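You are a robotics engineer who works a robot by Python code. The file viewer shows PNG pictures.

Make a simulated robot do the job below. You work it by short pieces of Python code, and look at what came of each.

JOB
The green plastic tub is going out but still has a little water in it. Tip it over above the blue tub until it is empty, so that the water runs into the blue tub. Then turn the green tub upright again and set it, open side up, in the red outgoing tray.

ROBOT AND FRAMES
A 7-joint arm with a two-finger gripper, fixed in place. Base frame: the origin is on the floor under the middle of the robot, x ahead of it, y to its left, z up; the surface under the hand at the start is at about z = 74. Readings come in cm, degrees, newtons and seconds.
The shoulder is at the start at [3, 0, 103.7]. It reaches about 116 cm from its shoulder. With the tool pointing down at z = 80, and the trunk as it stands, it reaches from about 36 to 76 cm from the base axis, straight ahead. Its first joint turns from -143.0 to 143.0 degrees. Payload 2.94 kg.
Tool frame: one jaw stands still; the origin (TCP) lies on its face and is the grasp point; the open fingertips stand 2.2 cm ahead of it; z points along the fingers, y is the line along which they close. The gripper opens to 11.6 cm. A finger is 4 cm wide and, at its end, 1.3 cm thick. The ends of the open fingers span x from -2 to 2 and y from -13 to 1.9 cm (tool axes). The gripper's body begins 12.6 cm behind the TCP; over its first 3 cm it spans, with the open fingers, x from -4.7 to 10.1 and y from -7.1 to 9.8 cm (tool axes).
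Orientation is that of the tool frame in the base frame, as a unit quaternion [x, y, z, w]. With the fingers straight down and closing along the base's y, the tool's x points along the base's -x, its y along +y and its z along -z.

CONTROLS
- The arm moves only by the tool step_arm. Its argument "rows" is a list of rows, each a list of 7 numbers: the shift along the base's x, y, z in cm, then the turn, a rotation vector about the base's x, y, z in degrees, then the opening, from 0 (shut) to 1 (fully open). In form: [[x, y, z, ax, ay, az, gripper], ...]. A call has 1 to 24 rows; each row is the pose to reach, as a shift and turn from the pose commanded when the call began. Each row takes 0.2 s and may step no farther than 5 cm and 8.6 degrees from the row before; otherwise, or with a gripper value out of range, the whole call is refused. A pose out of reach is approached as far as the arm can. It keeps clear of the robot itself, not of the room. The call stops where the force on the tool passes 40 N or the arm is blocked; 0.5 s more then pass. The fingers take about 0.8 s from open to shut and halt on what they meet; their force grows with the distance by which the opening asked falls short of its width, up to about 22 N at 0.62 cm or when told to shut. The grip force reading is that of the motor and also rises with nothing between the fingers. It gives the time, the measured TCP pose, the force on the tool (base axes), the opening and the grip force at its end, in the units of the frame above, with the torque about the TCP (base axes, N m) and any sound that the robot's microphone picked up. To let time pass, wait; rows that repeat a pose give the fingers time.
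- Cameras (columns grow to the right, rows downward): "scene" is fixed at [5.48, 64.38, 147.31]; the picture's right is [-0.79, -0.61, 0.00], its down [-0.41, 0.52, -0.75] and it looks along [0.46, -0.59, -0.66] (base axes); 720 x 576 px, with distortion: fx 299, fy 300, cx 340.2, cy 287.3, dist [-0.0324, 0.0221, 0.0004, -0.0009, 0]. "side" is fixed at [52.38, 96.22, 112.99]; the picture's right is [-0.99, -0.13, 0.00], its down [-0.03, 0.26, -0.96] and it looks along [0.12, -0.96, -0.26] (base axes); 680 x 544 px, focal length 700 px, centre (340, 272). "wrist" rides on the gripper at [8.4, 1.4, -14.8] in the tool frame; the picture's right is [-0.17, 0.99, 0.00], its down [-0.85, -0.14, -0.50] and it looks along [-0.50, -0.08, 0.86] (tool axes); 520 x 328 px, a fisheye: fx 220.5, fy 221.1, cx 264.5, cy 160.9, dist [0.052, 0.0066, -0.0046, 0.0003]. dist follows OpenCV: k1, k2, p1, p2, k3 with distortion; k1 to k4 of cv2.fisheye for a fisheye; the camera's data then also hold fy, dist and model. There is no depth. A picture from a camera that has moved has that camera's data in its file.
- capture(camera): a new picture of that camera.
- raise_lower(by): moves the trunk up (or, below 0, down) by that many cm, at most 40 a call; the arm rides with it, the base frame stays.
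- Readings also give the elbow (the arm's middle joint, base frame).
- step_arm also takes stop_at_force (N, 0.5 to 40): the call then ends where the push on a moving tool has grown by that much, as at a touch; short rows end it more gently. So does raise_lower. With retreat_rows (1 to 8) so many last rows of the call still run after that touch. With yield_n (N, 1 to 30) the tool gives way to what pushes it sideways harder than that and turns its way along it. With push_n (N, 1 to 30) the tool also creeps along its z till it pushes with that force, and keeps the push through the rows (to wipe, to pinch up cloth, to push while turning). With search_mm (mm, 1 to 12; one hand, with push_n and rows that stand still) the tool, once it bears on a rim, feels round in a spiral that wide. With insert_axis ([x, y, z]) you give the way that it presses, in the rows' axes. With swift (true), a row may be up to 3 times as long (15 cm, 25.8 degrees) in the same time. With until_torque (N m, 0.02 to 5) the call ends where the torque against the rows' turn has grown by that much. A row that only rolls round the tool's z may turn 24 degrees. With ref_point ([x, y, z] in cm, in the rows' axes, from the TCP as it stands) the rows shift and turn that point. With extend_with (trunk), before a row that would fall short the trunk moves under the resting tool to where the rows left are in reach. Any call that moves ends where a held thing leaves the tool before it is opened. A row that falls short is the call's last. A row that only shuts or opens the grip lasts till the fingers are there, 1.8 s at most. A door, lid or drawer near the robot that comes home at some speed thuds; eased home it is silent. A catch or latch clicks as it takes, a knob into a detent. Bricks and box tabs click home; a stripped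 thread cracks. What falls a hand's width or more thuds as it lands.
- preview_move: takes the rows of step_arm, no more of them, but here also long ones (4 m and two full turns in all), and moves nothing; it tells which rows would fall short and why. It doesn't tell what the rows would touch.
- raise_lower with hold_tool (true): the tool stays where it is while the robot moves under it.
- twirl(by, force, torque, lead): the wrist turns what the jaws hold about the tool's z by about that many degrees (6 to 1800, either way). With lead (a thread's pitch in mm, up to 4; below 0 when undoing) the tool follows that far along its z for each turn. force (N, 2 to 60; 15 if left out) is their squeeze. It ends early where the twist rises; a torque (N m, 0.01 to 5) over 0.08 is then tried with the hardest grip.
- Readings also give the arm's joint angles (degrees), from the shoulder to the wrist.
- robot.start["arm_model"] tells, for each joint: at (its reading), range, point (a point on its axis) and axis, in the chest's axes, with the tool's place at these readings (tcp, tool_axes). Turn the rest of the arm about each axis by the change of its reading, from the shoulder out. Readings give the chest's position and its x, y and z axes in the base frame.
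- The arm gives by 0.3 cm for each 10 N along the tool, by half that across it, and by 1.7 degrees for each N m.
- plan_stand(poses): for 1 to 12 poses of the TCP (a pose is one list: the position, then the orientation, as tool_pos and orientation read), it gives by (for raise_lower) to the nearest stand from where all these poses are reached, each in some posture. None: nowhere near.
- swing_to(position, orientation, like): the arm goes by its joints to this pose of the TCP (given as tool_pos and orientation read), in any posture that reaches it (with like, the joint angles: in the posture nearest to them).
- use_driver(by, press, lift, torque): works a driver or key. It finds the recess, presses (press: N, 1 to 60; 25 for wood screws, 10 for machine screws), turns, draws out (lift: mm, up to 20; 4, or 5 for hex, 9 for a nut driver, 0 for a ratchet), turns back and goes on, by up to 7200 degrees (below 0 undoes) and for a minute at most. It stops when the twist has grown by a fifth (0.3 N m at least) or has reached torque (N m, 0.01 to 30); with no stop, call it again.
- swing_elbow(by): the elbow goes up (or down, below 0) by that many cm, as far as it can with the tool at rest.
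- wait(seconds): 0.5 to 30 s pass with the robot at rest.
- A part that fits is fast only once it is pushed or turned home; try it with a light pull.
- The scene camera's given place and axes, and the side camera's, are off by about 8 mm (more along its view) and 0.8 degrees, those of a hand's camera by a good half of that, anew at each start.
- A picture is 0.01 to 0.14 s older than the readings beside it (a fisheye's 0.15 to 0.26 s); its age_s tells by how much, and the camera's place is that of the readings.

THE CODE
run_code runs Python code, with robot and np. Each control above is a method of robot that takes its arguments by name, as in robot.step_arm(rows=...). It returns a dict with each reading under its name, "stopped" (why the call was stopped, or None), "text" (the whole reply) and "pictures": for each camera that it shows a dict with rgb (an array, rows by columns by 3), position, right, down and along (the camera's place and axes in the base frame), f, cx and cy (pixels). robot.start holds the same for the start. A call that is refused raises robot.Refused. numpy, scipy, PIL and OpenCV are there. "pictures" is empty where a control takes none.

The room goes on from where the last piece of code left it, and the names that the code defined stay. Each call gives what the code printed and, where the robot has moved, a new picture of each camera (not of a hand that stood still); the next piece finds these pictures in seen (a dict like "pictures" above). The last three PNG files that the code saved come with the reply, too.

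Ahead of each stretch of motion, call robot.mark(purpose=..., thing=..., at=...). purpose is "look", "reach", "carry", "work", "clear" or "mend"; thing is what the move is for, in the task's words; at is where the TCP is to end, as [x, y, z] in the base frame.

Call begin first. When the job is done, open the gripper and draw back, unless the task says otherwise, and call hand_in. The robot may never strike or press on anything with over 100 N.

Request:
begin()

```text
The code runs in /workdir/runs/start0.
clock: 0.0
tool_pos: [39.19, 30.23, 108.89]
orientation: [-0.001, 1.0, -0.001, 0.0]
contact_force: [-0.3, 0.6, 0.3]
wrist_torque: [0.02, -0.02, 0.01]
width: 11.58
gripper_force: 0.0
joint angles: [-34.5, 7.1, -5.4, 23.1, 11.1, 22.1, 34.0]
elbow: [23.22, 19.47, 151.62]
trunk travel left (down, up): [-21.5, 27.5]
chest position: [0.16, 0.1, 112.13]
chest axes: [[1.0, 0.0004, -0.0012], [-0.0004, 1.0, -0.0011], [0.0012, 0.0011, 1.0]]
at 0 s; pictures: scene, wrist, side
```

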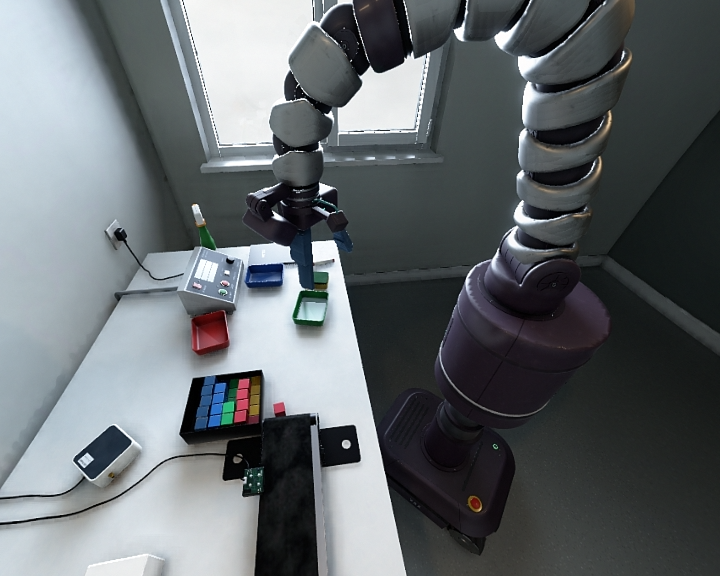

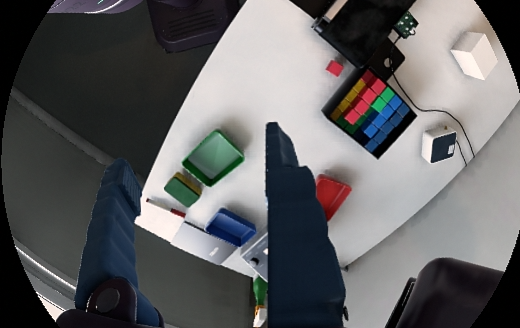

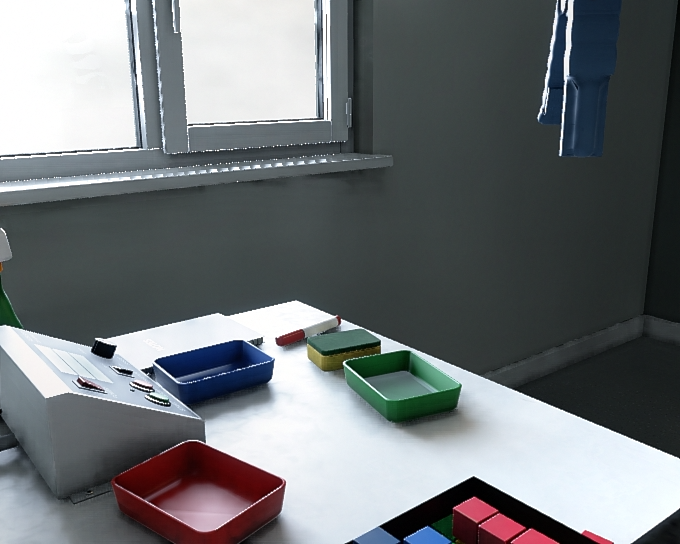

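```python
import numpy as np, cv2
from PIL import Image
print(robot.start.keys())
for k,v in robot.start.items():
    if k!='pictures': print(k, v)
P=robot.start['pictures']
for c,p in P.items():
    print(c,{k:(v if k!='rgb' else v.shape) for k,v in p.items()})
def crop(p,box,s,name):
    im=Image.fromarray(p['rgb']).crop(box)
    im=im.resize((im.width*s,im.height*s),Image.BICUBIC); im.save(name)
crop(P['side'],(90,290,490,544),3,'a.png')
crop(P['scene'],(170,230,360,370),6,'b.png')
crop(P['wrist'],(140,100,380,280),5,'c.png')
```

```text
dict_keys(['stopped', 'text', 'clock', 'tool_pos', 'orientation', 'contact_force', 'wrist_torque', 'width', 'gripper_force', 'joint angles', 'elbow', 'trunk travel left (down, up)', 'chest position', 'chest axes', 'pictures', 'arm_model'])
stopped None
text clock: 0.0
tool_pos: [39.19, 30.23, 108.89]
orientation: [-0.001, 1.0, -0.001, 0.0]
contact_force: [-0.3, 0.6, 0.3]
wrist_torque: [0.02, -0.02, 0.01]
width: 11.58
gripper_force: 0.0
joint angles: [-34.5, 7.1, -5.4, 23.1, 11.1, 22.1, 34.0]
elbow: [23.22, 19.47, 151.62]
trunk travel left (down, up): [-21.5, 27.5]
chest position: [0.16, 0.1, 112.13]
chest axes: [[1.0, 0.0004, -0.0012], [-0.0004, 1.0, -0.0011], [0.0012, 0.0011, 1.0]]
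clock 0.0
tool_pos [39.19, 30.23, 108.89]
orientation [-0.001, 1.0, -0.001, 0.0]
contact_force [-0.3, 0.6, 0.3]
wrist_torque [0.02, -0.02, 0.01]
width 11.58
gripper_force 0.0
joint angles [-34.5, 7.1, -5.4, 23.1, 11.1, 22.1, 34.0]
elbow [23.22, 19.47, 151.62]
trunk travel left (down, up) [-21.5, 27.5]
chest position [0.16, 0.1, 112.13]
chest axes [[1.0, 0.0004, -0.0012], [-0.0004, 1.0, -0.0011], [0.0012, 0.0011, 1.0]]
arm_model {'at': [-34.53, 7.06, -5.43, 23.13, 11.05, 22.12, 33.98], 'range': [[-141.0, 141.0], [-24.0, 37.0], [-36.0, 36.0], [-17.0, 37.0], [-164.0, 164.0], [-39.0, 39.0], [-172.0, 172.0]], 'point': [[2.87, -0.12, -8.4], [4.91, 1.28, 13.48], [8.57, 4.58, 26.18], [23.04, 19.16, 39.66], [28.23, 22.66, 36.94], [38.94, 29.89, 23.32], [38.95, 29.89, 17.32]], 'axis': [[0.0012, 0.0011, -1.0], [-1.7005, 2.4715, 0.0006], [1.5373, 1.0579, -0.7194], [-2.4502, 3.0826, -0.7029], [0.7598, 0.5129, -0.3995], [-1.6783, 2.4866, 0.0001], [0.0013, 0.0009, -1.0]], 'slides': [False, False, False, False, False, False, False], 'tcp': [38.97, 29.91, -2.98], 'tool_axes': [[-1.0, -0.0006, -0.0013], [-0.0006, 1.0, 0.0009], [0.0013, 0.0009, -1.0]]}
scene {'position': array([  5.48,  64.38, 147.31]), 'right': array([-0.7898, -0.6134,  0.    ]), 'down': array([-0.4074,  0.5246, -0.7475]), 'along': array([ 0.4585, -0.5904, -0.6643]), 'f': 299.0, 'cx': 340.2, 'cy': 287.3, 'fy': 300.0, 'dist': array([-0.0324,  0.0221,  0.0004, -0.0009,  0.    ]), 'model': 'radial', 'age_s': 0.121, 'rgb': (576, 720, 3)}
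wrist {'position': array([ 31.  ,  31.55, 123.59]), 'right': array([ 1.638e-01,  9.864e-01, -2.000e-04]), 'down': array([ 0.8538, -0.1417,  0.5009]), 'along': array([ 0.4941, -0.0822, -0.8655]), 'f': 220.5, 'cx': 264.5, 'cy': 160.9, 'fy': 221.1, 'dist': array([ 0.052 ,  0.0066, -0.0046,  0.0003]), 'model': 'fisheye', 'age_s': 0.174, 'rgb': (328, 520, 3)}
side {'position': array([ 52.38,  96.22, 112.99]), 'right': array([-0.9921, -0.1251,  0.    ]), 'down': array([-0.0329,  0.2606, -0.9649]), 'along': array([ 0.1207, -0.9573, -0.2626]), 'f': 700.3, 'cx': 340.0, 'cy': 272.0, 'age_s': 0.118, 'rgb': (544, 680, 3)}
at 0 s; pictures: a.png, b.png, c.png
```

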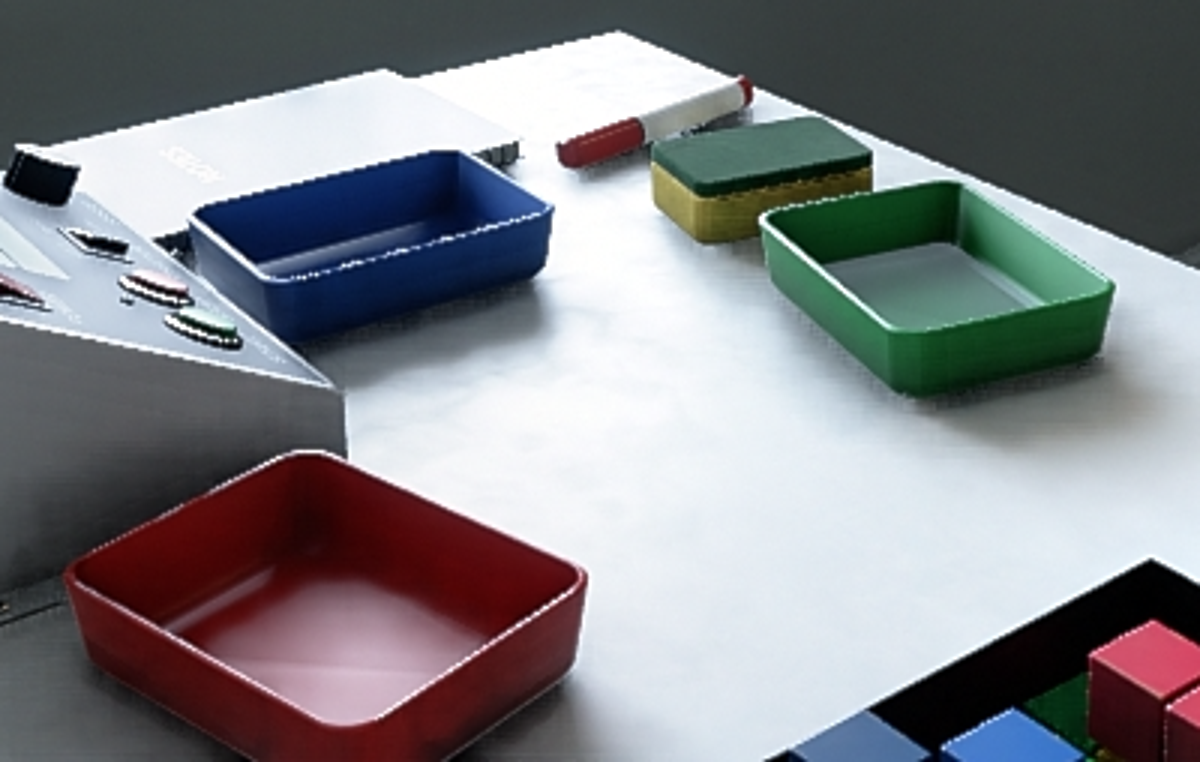

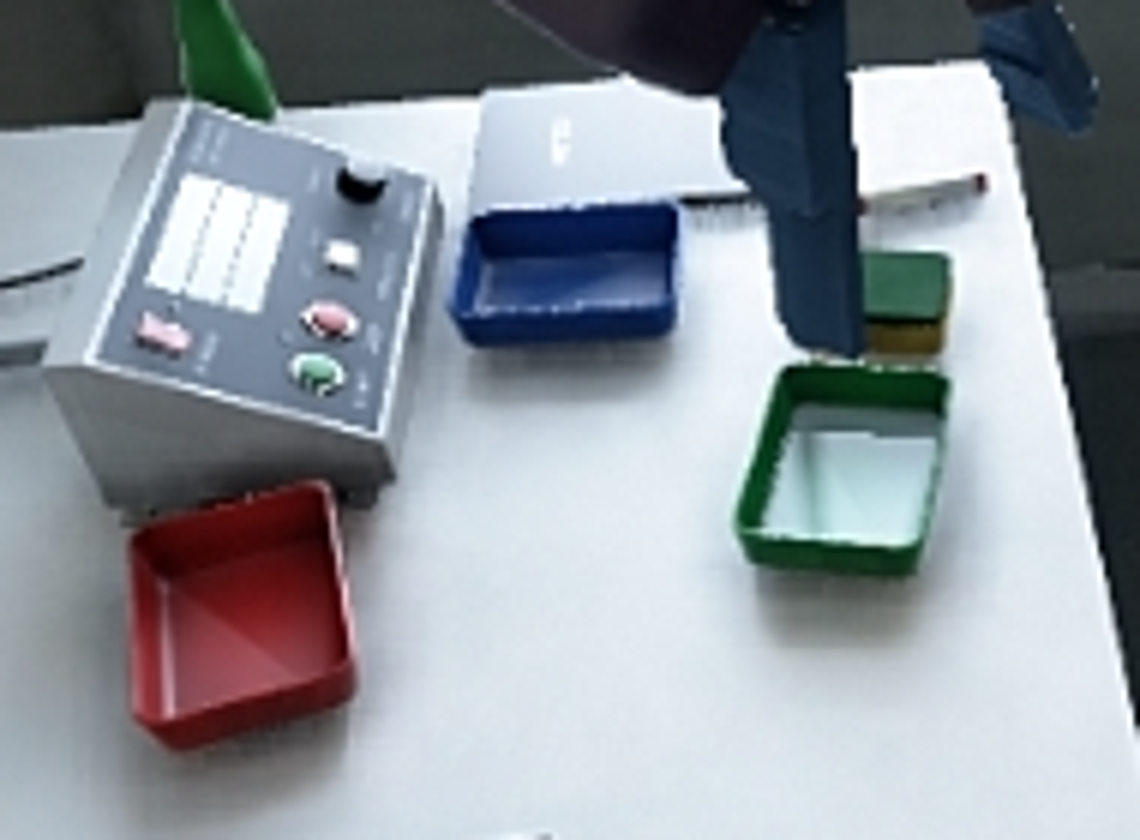

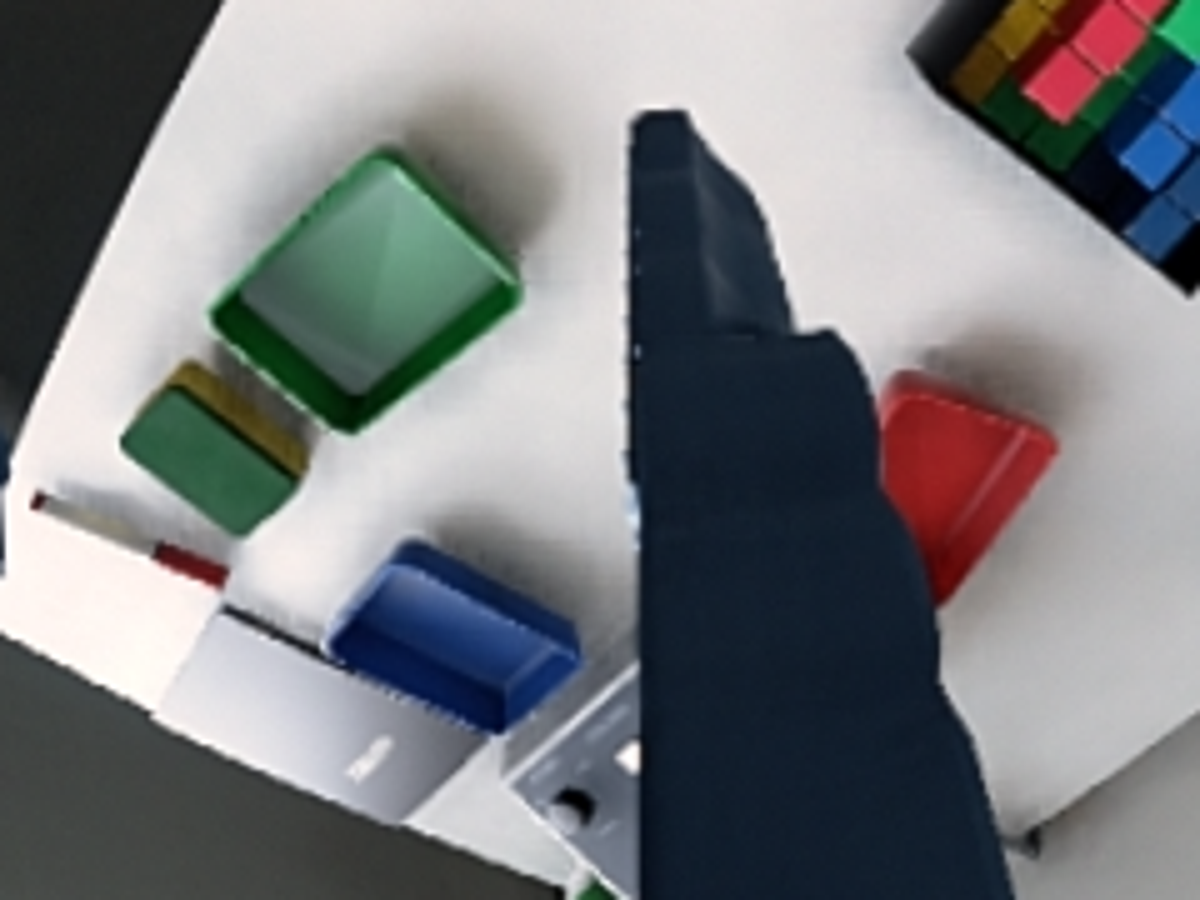

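```python
from scipy.optimize import least_squares
from scipy.spatial.transform import Rotation as Rot
def camR(p): return np.array([p['right'],p['down'],p['along']])
def Kof(p): return np.array([[p['f'],0,p['cx']],[0,p.get('fy',p['f']),p['cy']],[0,0,1.]])
def proj(p,X):
    X=np.atleast_2d(X).astype(float); Xc=(X-p['position'])@camR(p).T
    m=p.get('model')
    if m=='fisheye':
        r=np.hypot(Xc[:,0],Xc[:,1]); th=np.arctan2(r,Xc[:,2]); k=p['dist']
        td=th*(1+k[0]*th**2+k[1]*th**4+k[2]*th**6+k[3]*th**8)
        s=td/np.maximum(r,1e-9)
        return np.c_[p['cx']+p['f']*Xc[:,0]*s,p['cy']+p['fy']*Xc[:,1]*s]
    d=p.get('dist',np.zeros(5))
    return cv2.projectPoints(Xc,np.zeros(3),np.zeros(3),Kof(p),np.array(d,float))[0].reshape(-1,2)
def ray(p,uv):
    uv=np.array(uv,float).reshape(1,1,2)
    if p.get('model')=='fisheye': n=cv2.fisheye.undistortPoints(uv,Kof(p),np.array(p['dist'],float)).ravel()
    else: n=cv2.undistortPoints(uv,Kof(p),np.array(p.get('dist',np.zeros(5)),float)).ravel()
    d=np.array([n[0],n[1],1])@camR(p); return d/np.linalg.norm(d)
def onz(p,uv,z):
    d=ray(p,uv); return p['position']+d*(z-p['position'][2])/d[2]
def tri(obs):
    A=np.zeros((3,3));b=np.zeros(3)
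    for p,uv in obs:
        d=ray(p,uv);M=np.eye(3)-np.outer(d,d);A+=M;b+=M@p['position']
    X=np.linalg.solve(A,b)
    return X,[np.round(proj(p,X)[0]-uv,1) for p,uv in obs]
sd=lambda u,v:(90+u/3-.5,290+v/3-.5)
sc=lambda u,v:(170+u/6-.5,230+v/6-.5)
wr=lambda u,v:(140+u/5-.5,100+v/5-.5)
np.set_printoptions(precision=2,suppress=True)
pts={
'g_far_left':(sd(762,216),sc(783,366),wr(349,433)),
'g_far_right':(sd(952,182),sc(948,374),wr(209,315)),
'g_near_right':(sd(1114,287),sc(918,547),wr(386,149)),
'g_near_left':(sd(897,332),sc(738,531),wr(522,292)),
'b_far_left':(sd(191,214),sc(474,213),wr(498,733)),
'b_far_right':(sd(452,150),sc(677,202),wr(327,650)),
'b_near_right':(sd(553,208),sc(675,302),wr(410,558)),
'b_near_left':(sd(270,281),sc(452,312),wr(581,661)),
'r_far_left':(sd(305,452),sc(327,482),None),
'r_left':(sd(68,574),sc(130,540),None),
'r_near':(sd(345,726),sc(145,725),wr(1057,446)),
'r_right':(sd(586,574),sc(351,667),wr(900,388)),
'table_corner':(sd(617,31),sc(985,62),wr(-10,620)),
'pen_tip':(sd(745,90),sc(982,182),wr(38,502)),
}
for k,v in pts.items():
    obs=[(P[c],np.array(u)) for c,u in zip(['side','scene','wrist'],v) if u is not None]
    X,e=tri(obs); print(k,X,e)
    print('      ',[onz(p,u,78)[:2] for p,u in obs])
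```

```text
g_far_left [62.67 12.13 77.92] [array([-1.1, -0.3]), array([2.2, 0.2]), array([2.1, 1.2])]
       [array([62.49, 12.39]), array([63.25, 12.59]), array([62.16, 11.72])]
g_far_right [54.61  7.02 77.98] [array([-0.8, -0.9]), array([2.1, 0.5]), array([2.1, 1.6])]
       [array([54.49,  7.38]), array([55.33,  7.3 ]), array([54.08,  6.63])]
g_near_right [47.66 18.23 78.1 ] [array([0.7, 0.4]), array([1.5, 0.1]), array([1.5, 1.8])]
       [array([47.72, 17.9 ]), array([48.13, 18.41]), array([47.2 , 17.97])]
g_near_left [56.04 22.8  77.75] [array([0.2, 1. ]), array([ 1.8, -0.1]), array([1.8, 1.5])]
       [array([56.04, 23.06]), array([56.27, 23.33]), array([55.42, 22.53])]
b_far_left [87.97 13.96 77.76] [array([-3. , -2.4]), array([2. , 1.1]), array([1.1, 0.6])]
       [array([87.03, 15.25]), array([88.81, 14.16]), array([87.3 , 13.78])]
b_far_right [78.47  5.35 77.96] [array([-2.5, -2.2]), array([1.9, 0.9]), array([1.3, 0.6])]
       [array([77.86,  6.25]), array([79.4 ,  5.43]), array([78.12,  5.04])]
b_near_right [71.7  12.53 78.  ] [array([-0.3, -0.3]), array([1. , 0.8]), array([0.5, 1.3])]
       [array([71.64, 12.63]), array([72.3 , 12.43]), array([71.2 , 12.52])]
b_near_left [81.78 20.77 77.7 ] [array([-2. , -0.6]), array([1.9, 0.4]), array([1.3, 0.7])]
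       [array([81.23, 21.55]), array([82.16, 21.23]), array([81.07, 20.51])]
r_far_left [75.52 34.68 78.24] [array([-2.1, -2.7]), array([0.5, 1. ])]
       [array([75.29, 34.77]), array([76.25, 34.4 ])]
r_left [79.71 43.64 78.72] [array([-1.8, -2.4]), array([0.4, 0.8])]
       [array([79.95, 42.88]), array([80.88, 43.32])]
r_near [69.45 49.18 78.06] [array([-2. ,  0.5]), array([ 1.3, -0.3]), array([ 0.9, -0. ])]
       [array([69.33, 49.02]), array([69.69, 49.45]), array([69.45, 48.94])]
r_right [64.59 40.75 77.73] [array([-1.6,  1.4]), array([ 2.3, -0.2]), array([1.8, 1. ])]
       [array([64.4 , 40.92]), array([64.84, 41.3 ]), array([64.  , 40.25])]
table_corner [ 75.53 -20.96  75.91] [array([-1.8, -2.7]), array([-0.3,  1.5]), array([-1. , -0.3])]
       [array([ 73.65, -12.95]), array([ 74.07, -19.42]), array([ 73.76, -18.32])]
pen_tip [ 66.38 -10.6   75.9 ] [array([-1.1, -1.4]), array([1.8, 0.5]), array([1.7, 0.9])]
       [array([65.34, -3.96]), array([65.32, -8.21]), array([64.44, -9.16])]
at 0 s; pictures: none, as the robot has not moved
```

```python
# average several still pictures to cut grain
A={}
for c in ['side','scene','wrist']:
    ims=[robot.capture(camera=c)['pictures'][c] for i in range(6)]
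    A[c]=dict(ims[0]); A[c]['rgb']=np.mean([i['rgb'] for i in ims],0).round().astype(np.uint8)
def cropg(p,box,s,name,g=1.0):
    a=(255*(p['rgb']/255.)**g).astype(np.uint8)
    im=Image.fromarray(a).crop(box)
    im=im.resize((im.width*s,im.height*s),Image.BICUBIC); im.save(name)
cropg(A['side'],(330,335,480,435),8,'a.png',.6)
cropg(A['side'],(100,425,300,544),6,'b.png',.6)
cropg(A['scene'],(0,180,420,576),3,'c.png',.8)
```

```text
at 0 s; pictures: a.png, b.png, c.png
```

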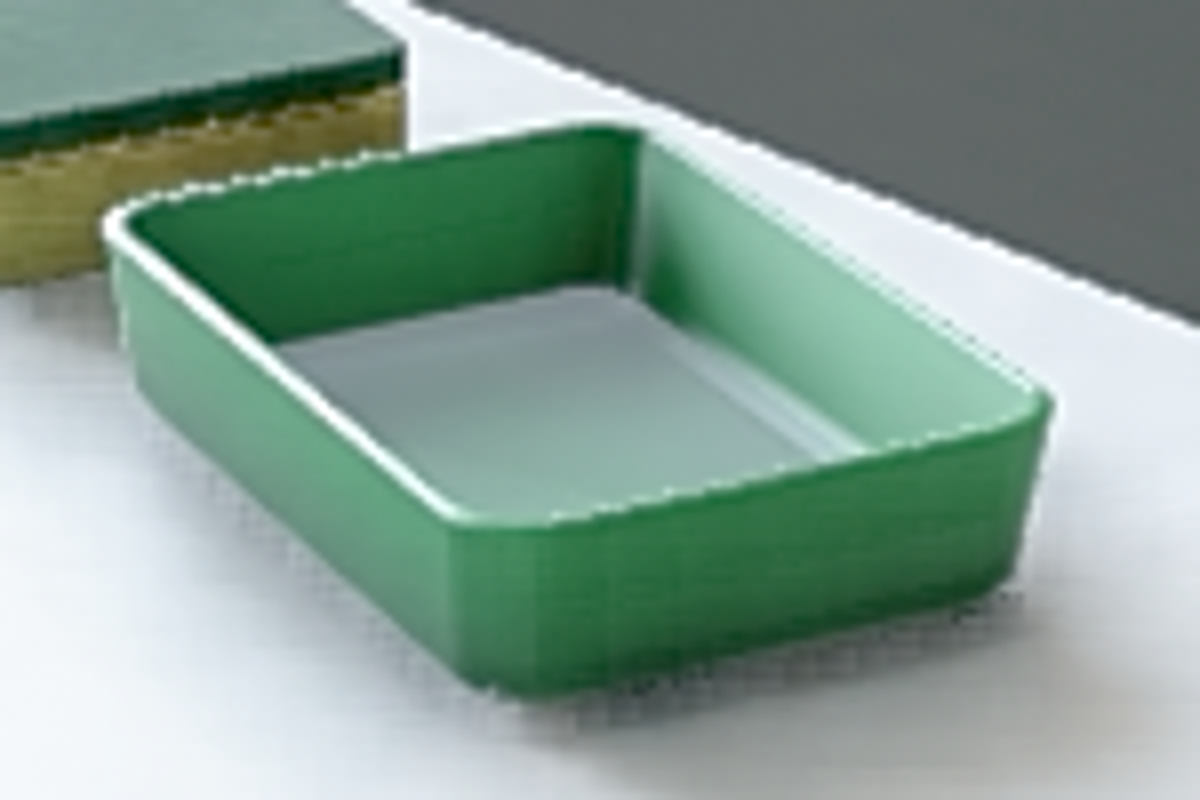

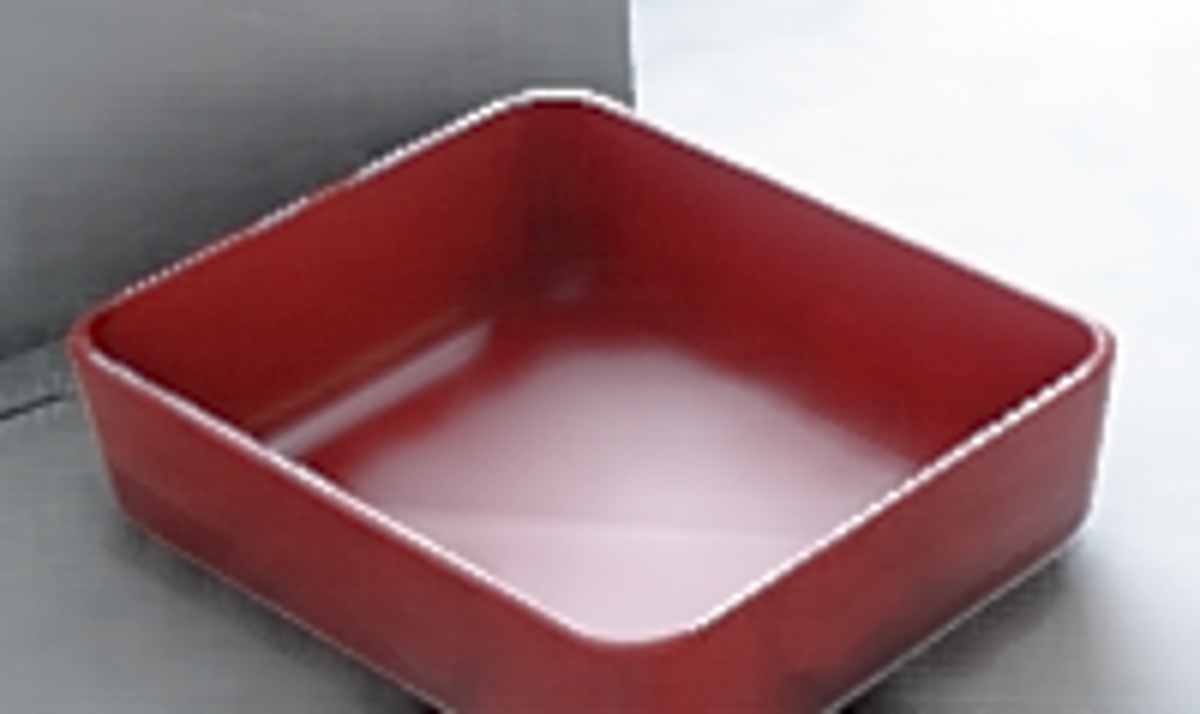

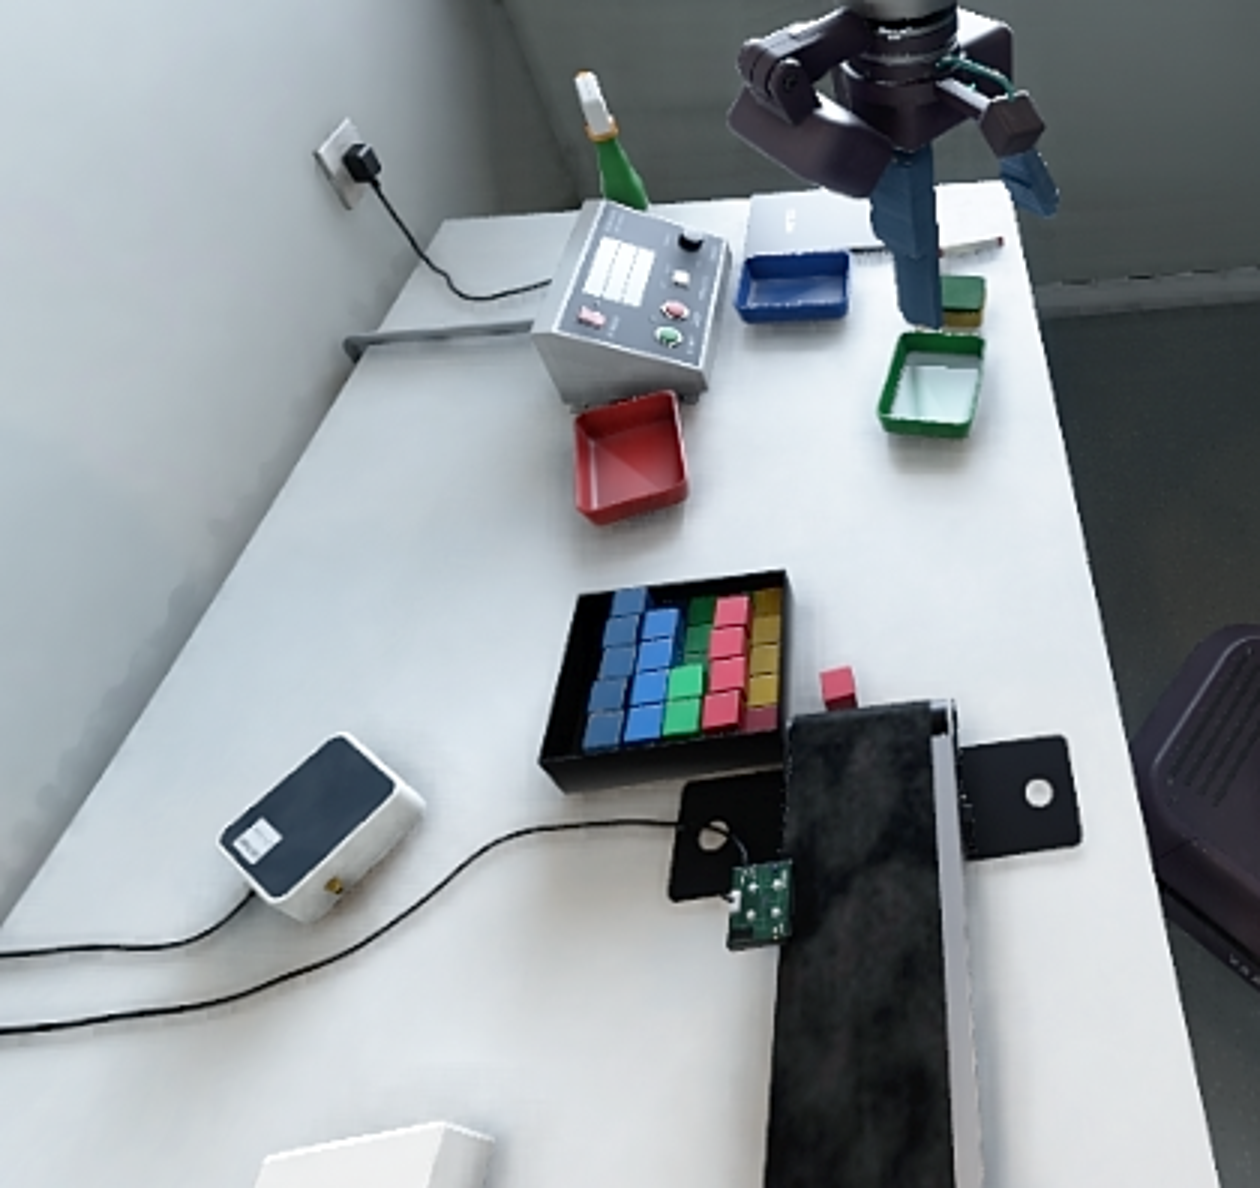

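```python
def rrect(cx,cy,yaw,L,W,r,z,n=8,ns=12):
    pts=[]
    for (sx,sy,a0) in [(1,1,0),(-1,1,90),(-1,-1,180),(1,-1,270)]:
        for a in np.radians(a0+np.linspace(0,90,n)):
            pts.append([sx*(L/2-r)+r*np.cos(a),sy*(W/2-r)+r*np.sin(a)])
    pts=np.array(pts); out=[]
    for i in range(len(pts)):
        a,b=pts[i],pts[(i+1)%len(pts)]
        k=ns if (i%n)==n-1 else 1
        for t in np.arange(k)/k: out.append(a+(b-a)*t)
    out=np.array(out); c,s=np.cos(np.radians(yaw)),np.sin(np.radians(yaw))
    return np.c_[cx+c*out[:,0]-s*out[:,1],cy+s*out[:,0]+c*out[:,1],np.full(len(out),z)]
def sdist_rr(q,cx,cy,yaw,L,W,r):
    c,s=np.cos(np.radians(yaw)),np.sin(np.radians(yaw))
    d=q[:,:2]-[cx,cy]; u=np.abs(np.c_[c*d[:,0]+s*d[:,1],-s*d[:,0]+c*d[:,1]])-[L/2-r,W/2-r]
    return np.linalg.norm(np.maximum(u,0),axis=1)+np.minimum(u.max(1),0)-r
g8=lambda u,v:(330+u/8-.5,335+v/8-.5)
r6=lambda u,v:(100+u/6-.5,425+v/6-.5)
# rim centre-line points
rim={'g':{'side':[g8(*q) for q in [(112,225),(135,203),(200,188),(300,170),(380,157),(500,138),(590,124),(640,128),(700,165),(800,232),(900,298),(1000,365),(1046,402),(1020,425),(900,450),(750,483),(600,513),(500,526),(455,515),(400,470),(300,385),(200,300),(150,258)]]},
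'r':{'side':[r6(*q) for q in [(82,340),(120,300),(250,232),(400,157),(500,108),(560,93),(610,103),(700,140),(850,205),(1000,272),(1080,310),(1105,340),(1075,375),(950,455),(800,555),(700,625),(630,648),(570,632),(450,560),(300,470),(150,385)]]},
'b':{'side':[sd(*q) for q in [(192,215),(210,203),(300,182),(400,158),(445,150),(470,156),(510,180),(550,206),(530,218),(450,238),(350,263),(290,279),(262,277),(225,247)]]}}
for k,x0 in [('g',[55,15,-58,14,10,1.3]),('r',[72,42,-28,13,10,1.3]),('b',[80,13,40,14,10,1.3])]:
  for z in (77.5,78,78.5):
    q=np.array([onz(A['side'],u,z) for u in rim[k]['side']])
    f=least_squares(lambda x:sdist_rr(q,*x),x0); print(k,z,f.x,np.std(f.fun))
cropg(A['scene'],(280,280,340,335),16,'a.png',.6)
cropg(A['scene'],(180,302,240,362),16,'b.png',.6)
cropg(A['wrist'],(172,120,254,195),12,'c.png',.6)
```

```text
g 77.5 [ 55.18  14.   -58.42  13.51  10.13   1.14] 0.0305766336477181
g 78 [ 55.14  15.16 -58.42  13.32   9.99   1.12] 0.030145855489890846
g 78.5 [ 55.1   16.32 -58.42  13.13   9.85   1.1 ] 0.029715077332058085
r 77.5 [ 72.49  41.06 -30.45  13.26  10.16   1.13] 0.05514946871898496
r 78 [ 72.21  41.83 -30.45  13.07  10.02   1.11] 0.05437249677320559
r 78.5 [ 71.92  42.61 -30.45  12.88   9.87   1.1 ] 0.05359552482734205
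b 77.5 [79.87 12.63 42.75 13.51  9.77  1.21] 0.05080897112462567
b 78 [79.48 13.8  42.75 13.32  9.63  1.19] 0.05009315017300724
b 78.5 [79.09 14.98 42.75 13.13  9.5   1.18] 0.049377329227039676
at 0 s; pictures: a.png, b.png, c.png
```

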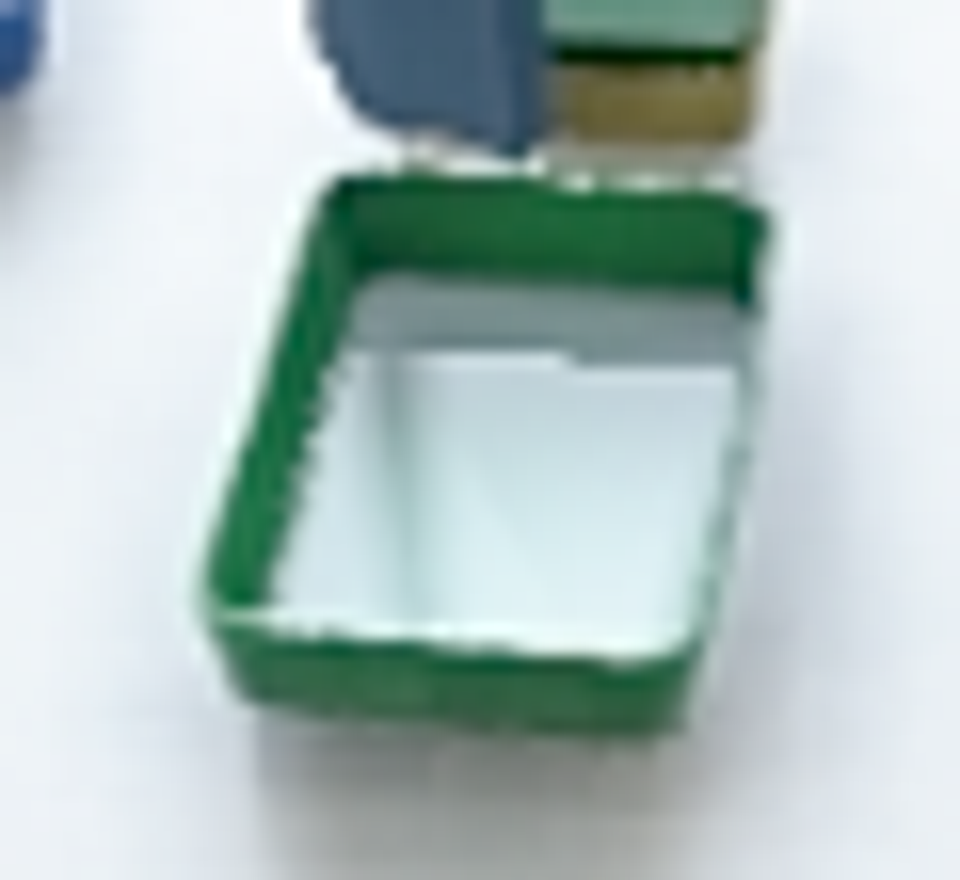

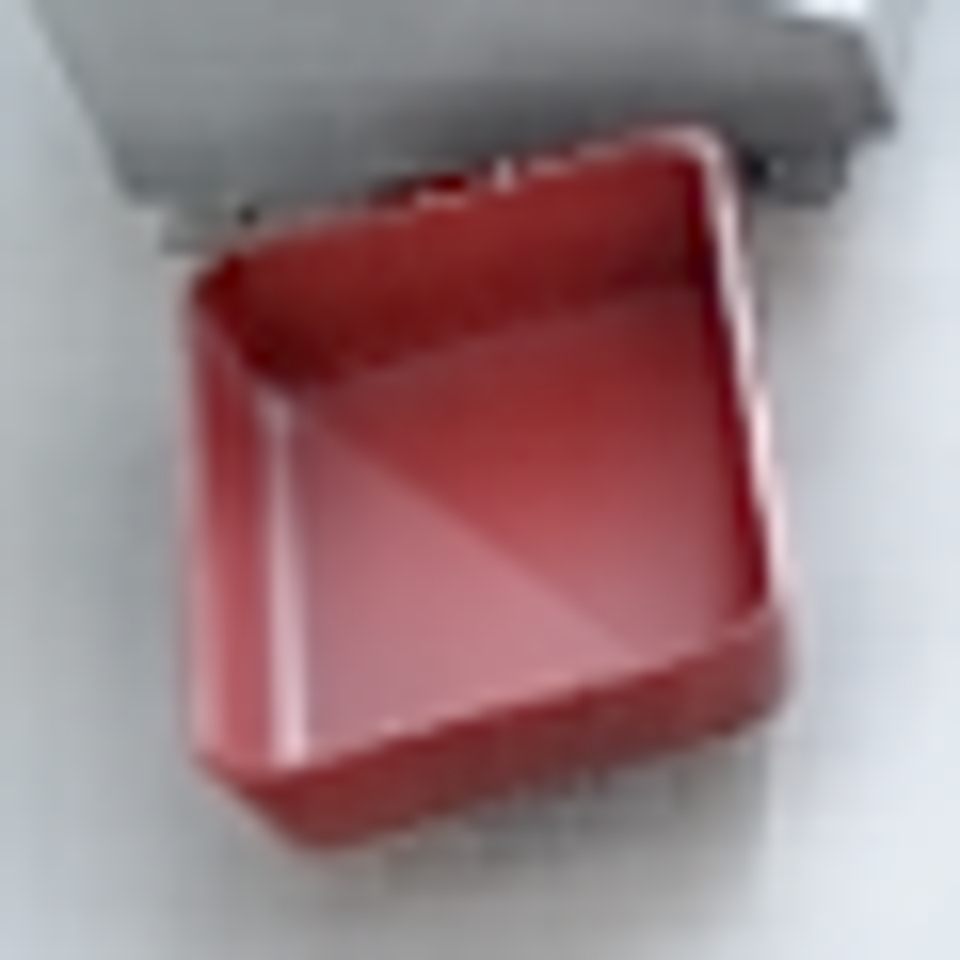

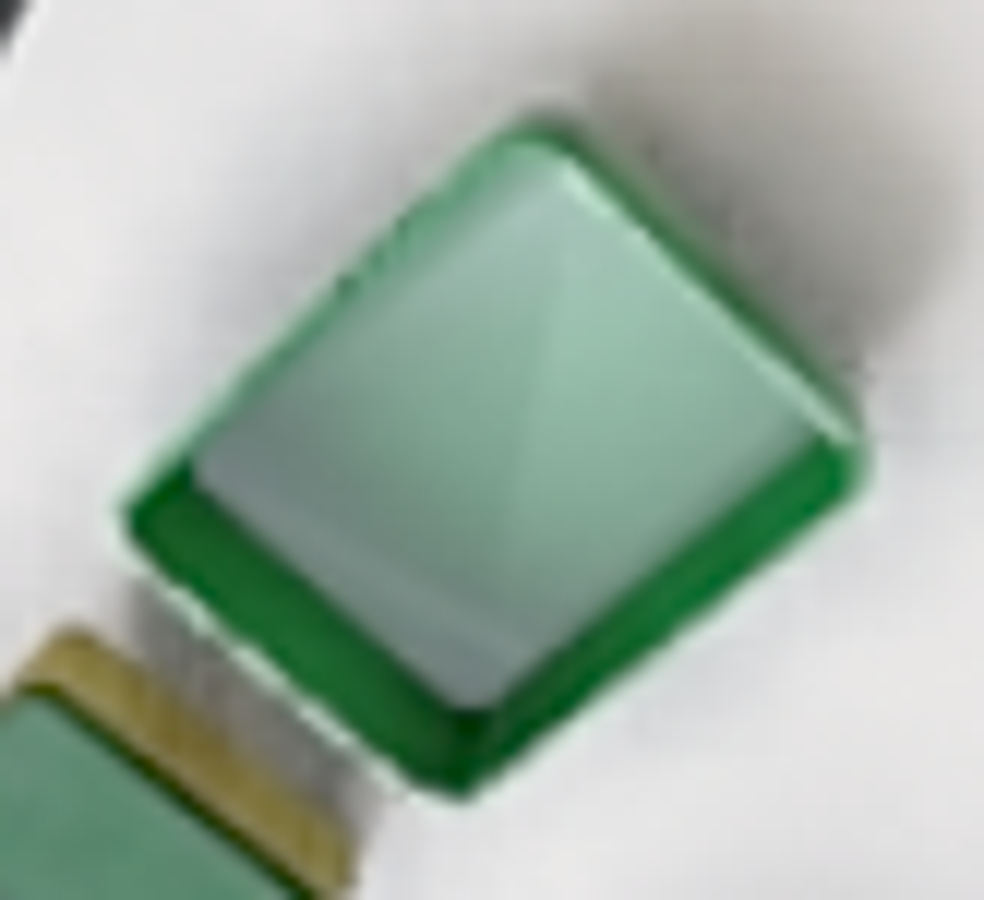

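```python
cropg(A['scene'],(230,140,370,300),7,'a.png',.55)
cropg(A['side'],(510,0,650,170),6,'b.png',.55)
cropg(A['wrist'],(0,0,520,328),3,'c.png',.55)
# green bottom outline (side camera) 
bot=[g8(*q) for q in [(138,388),(200,447),(300,540),(400,632),(460,682),(520,698),(600,690),(700,663),(850,627),(970,597),(1012,575)]]
for z in (74,74.3,74.6,74.9):
    q=np.array([onz(A['side'],u,z) for u in bot])
    f=least_squares(lambda x:sdist_rr(q,55.14,15.16,-58.42,13.32-2*x[0],9.99-2*x[0],x[1]),[.3,1]); print(z,f.x,f.fun)
wat=[g8(*q) for q in [(280,346),(400,320),(500,298),(570,285),(620,290),(700,335),(800,405),(868,452)]]
for z in (75,75.3,75.6,75.9):
    q=np.array([onz(A['side'],u,z) for u in wat])
    f=least_squares(lambda x:sdist_rr(q,55.14,15.16,-58.42,13.32-2*x[0],9.99-2*x[0],x[1]),[.3,1]); print('w',z,f.x,f.fun)
s3=lambda u,v:(u/3-.5,180+v/3-.5)
for k,v in {'panel_front_near':(sd(335,388),sc(385,438)),'panel_top_near':(None,sc(90,362)),'knob':(sd(45,160),sc(360,178),wr(570,812)),'green_btn':(sd(205,322),sc(318,372)),'red_btn':(sd(160,283),sc(328,320)),
 'sponge1':(sd(872,153),sc(942,318),wr(172,383)),'sponge2':(sd(815,117),sc(950,255),wr(120,440)),'sponge3':(sd(652,148),None,wr(240,535)),'sponge4':(sd(700,185),None,wr(300,480))}.items():
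    obs=[(P[c],np.array(u)) for c,u in zip(['side','scene','wrist'],v) if u is not None]
    if len(obs)>1: print(k,*tri(obs))
print('panel top near',tri([(P['side'],np.array([70,391.])),(P['scene'],np.array(sc(90,362)))]))
print('panel top far',tri([(P['side'],np.array([12,327.])),(P['scene'],np.array(sc(190,103)))]))
print('panel front far',tri([(P['wrist'],np.array(wr(505,775))),(P['scene'],np.array(sc(432,182)))]))
print('table edge',[onz(P['scene'],s3(*u),74.3) for u in [(1003,183),(1050,400),(1130,760),(1215,1180)]])
print('black tray',[onz(P['scene'],s3(*u),79) for u in [(578,593),(785,570),(783,733),(540,765)]])
```

```text
74 [ 1.05 -1.8 ] [ 2.41 -0.11 -0.34 -0.31 -0.37 -0.94 -0.98 -1.11 -1.2   0.97  1.98]
74.3 [0.93 0.16] [ 1.68 -0.23 -0.18 -0.15 -0.21 -0.78 -0.59 -0.73 -0.81  0.5   1.51]
74.6 [0.77 0.06] [ 0.92 -0.11 -0.06 -0.03 -0.09 -0.51 -0.25 -0.38 -0.46 -0.    0.99]
74.9 [ 0.57 -0.18] [ 0.12 -0.03  0.02  0.05 -0.01 -0.2   0.07 -0.07 -0.15 -0.25  0.44]
w 75 [-0.05  1.22] [-0.15 -0.03  0.09  0.11 -0.04 -0.04  0.01  0.06]
w 75.3 [0.44 1.18] [-0.27 -0.14 -0.03  0.02 -0.01  0.09  0.15  0.19]
w 75.6 [0.93 1.19] [-0.39 -0.27 -0.15 -0.05  0.05  0.22  0.27  0.32]
w 75.9 [1.28 2.27] [-0.34 -0.53 -0.4   0.15  0.31  0.22  0.27  0.32]
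panel_front_near [75.68 30.75 78.52] [array([-1.4, -1.8]), array([0.3, 0.7])]
knob [92.29 18.26 81.47] [array([-2.7, -0.7]), array([2.3, 0.2]), array([1.6, 0.5])]
green_btn [80.23 31.03 80.97] [array([-1.7, -2.2]), array([0.4, 0.8])]
red_btn [83.13 28.16 81.11] [array([-2.2, -2.9]), array([0.6, 1.1])]
sponge1 [58.41  3.14 77.64] [array([-0.2, -0.3]), array([1.8, 0.3]), array([1.8, 1.5])]
sponge2 [61.61 -1.55 77.69] [array([-0.5, -0.8]), array([1.9, 0.6]), array([1.7, 1.6])]
sponge3 [69.03  2.42 77.07] [array([0.1, 0. ]), array([0., 0.])]
sponge4 [65.77  7.44 77.14] [array([1.3, 1.2]), array([-0. ,  0.9])]
panel top near (array([84.84, 40.15, 85.62]), [array([-2.3, -3. ]), array([0.6, 1. ])])
panel top far (array([101.  ,  23.6 ,  85.61]), [array([-4., -5.]), array([1.2, 1.8])])
panel front far (array([97.06, 11.61, 74.72]), [array([-0. ,  1.2]), array([0.5, 1. ])])
table edge [array([ 77.34, -23.52,  74.3 ]), array([45.52,  7.73, 74.3 ]), array([17.1 , 35.39, 74.3 ]), array([-0.09, 52.77, 74.3 ])]
black tray [array([61.47, 54.67, 79.  ]), array([49.14, 42.11, 79.  ]), array([38.3 , 51.78, 79.  ]), array([50.71, 64.51, 79.  ])]
at 0 s; pictures: a.png, b.png, c.png
```

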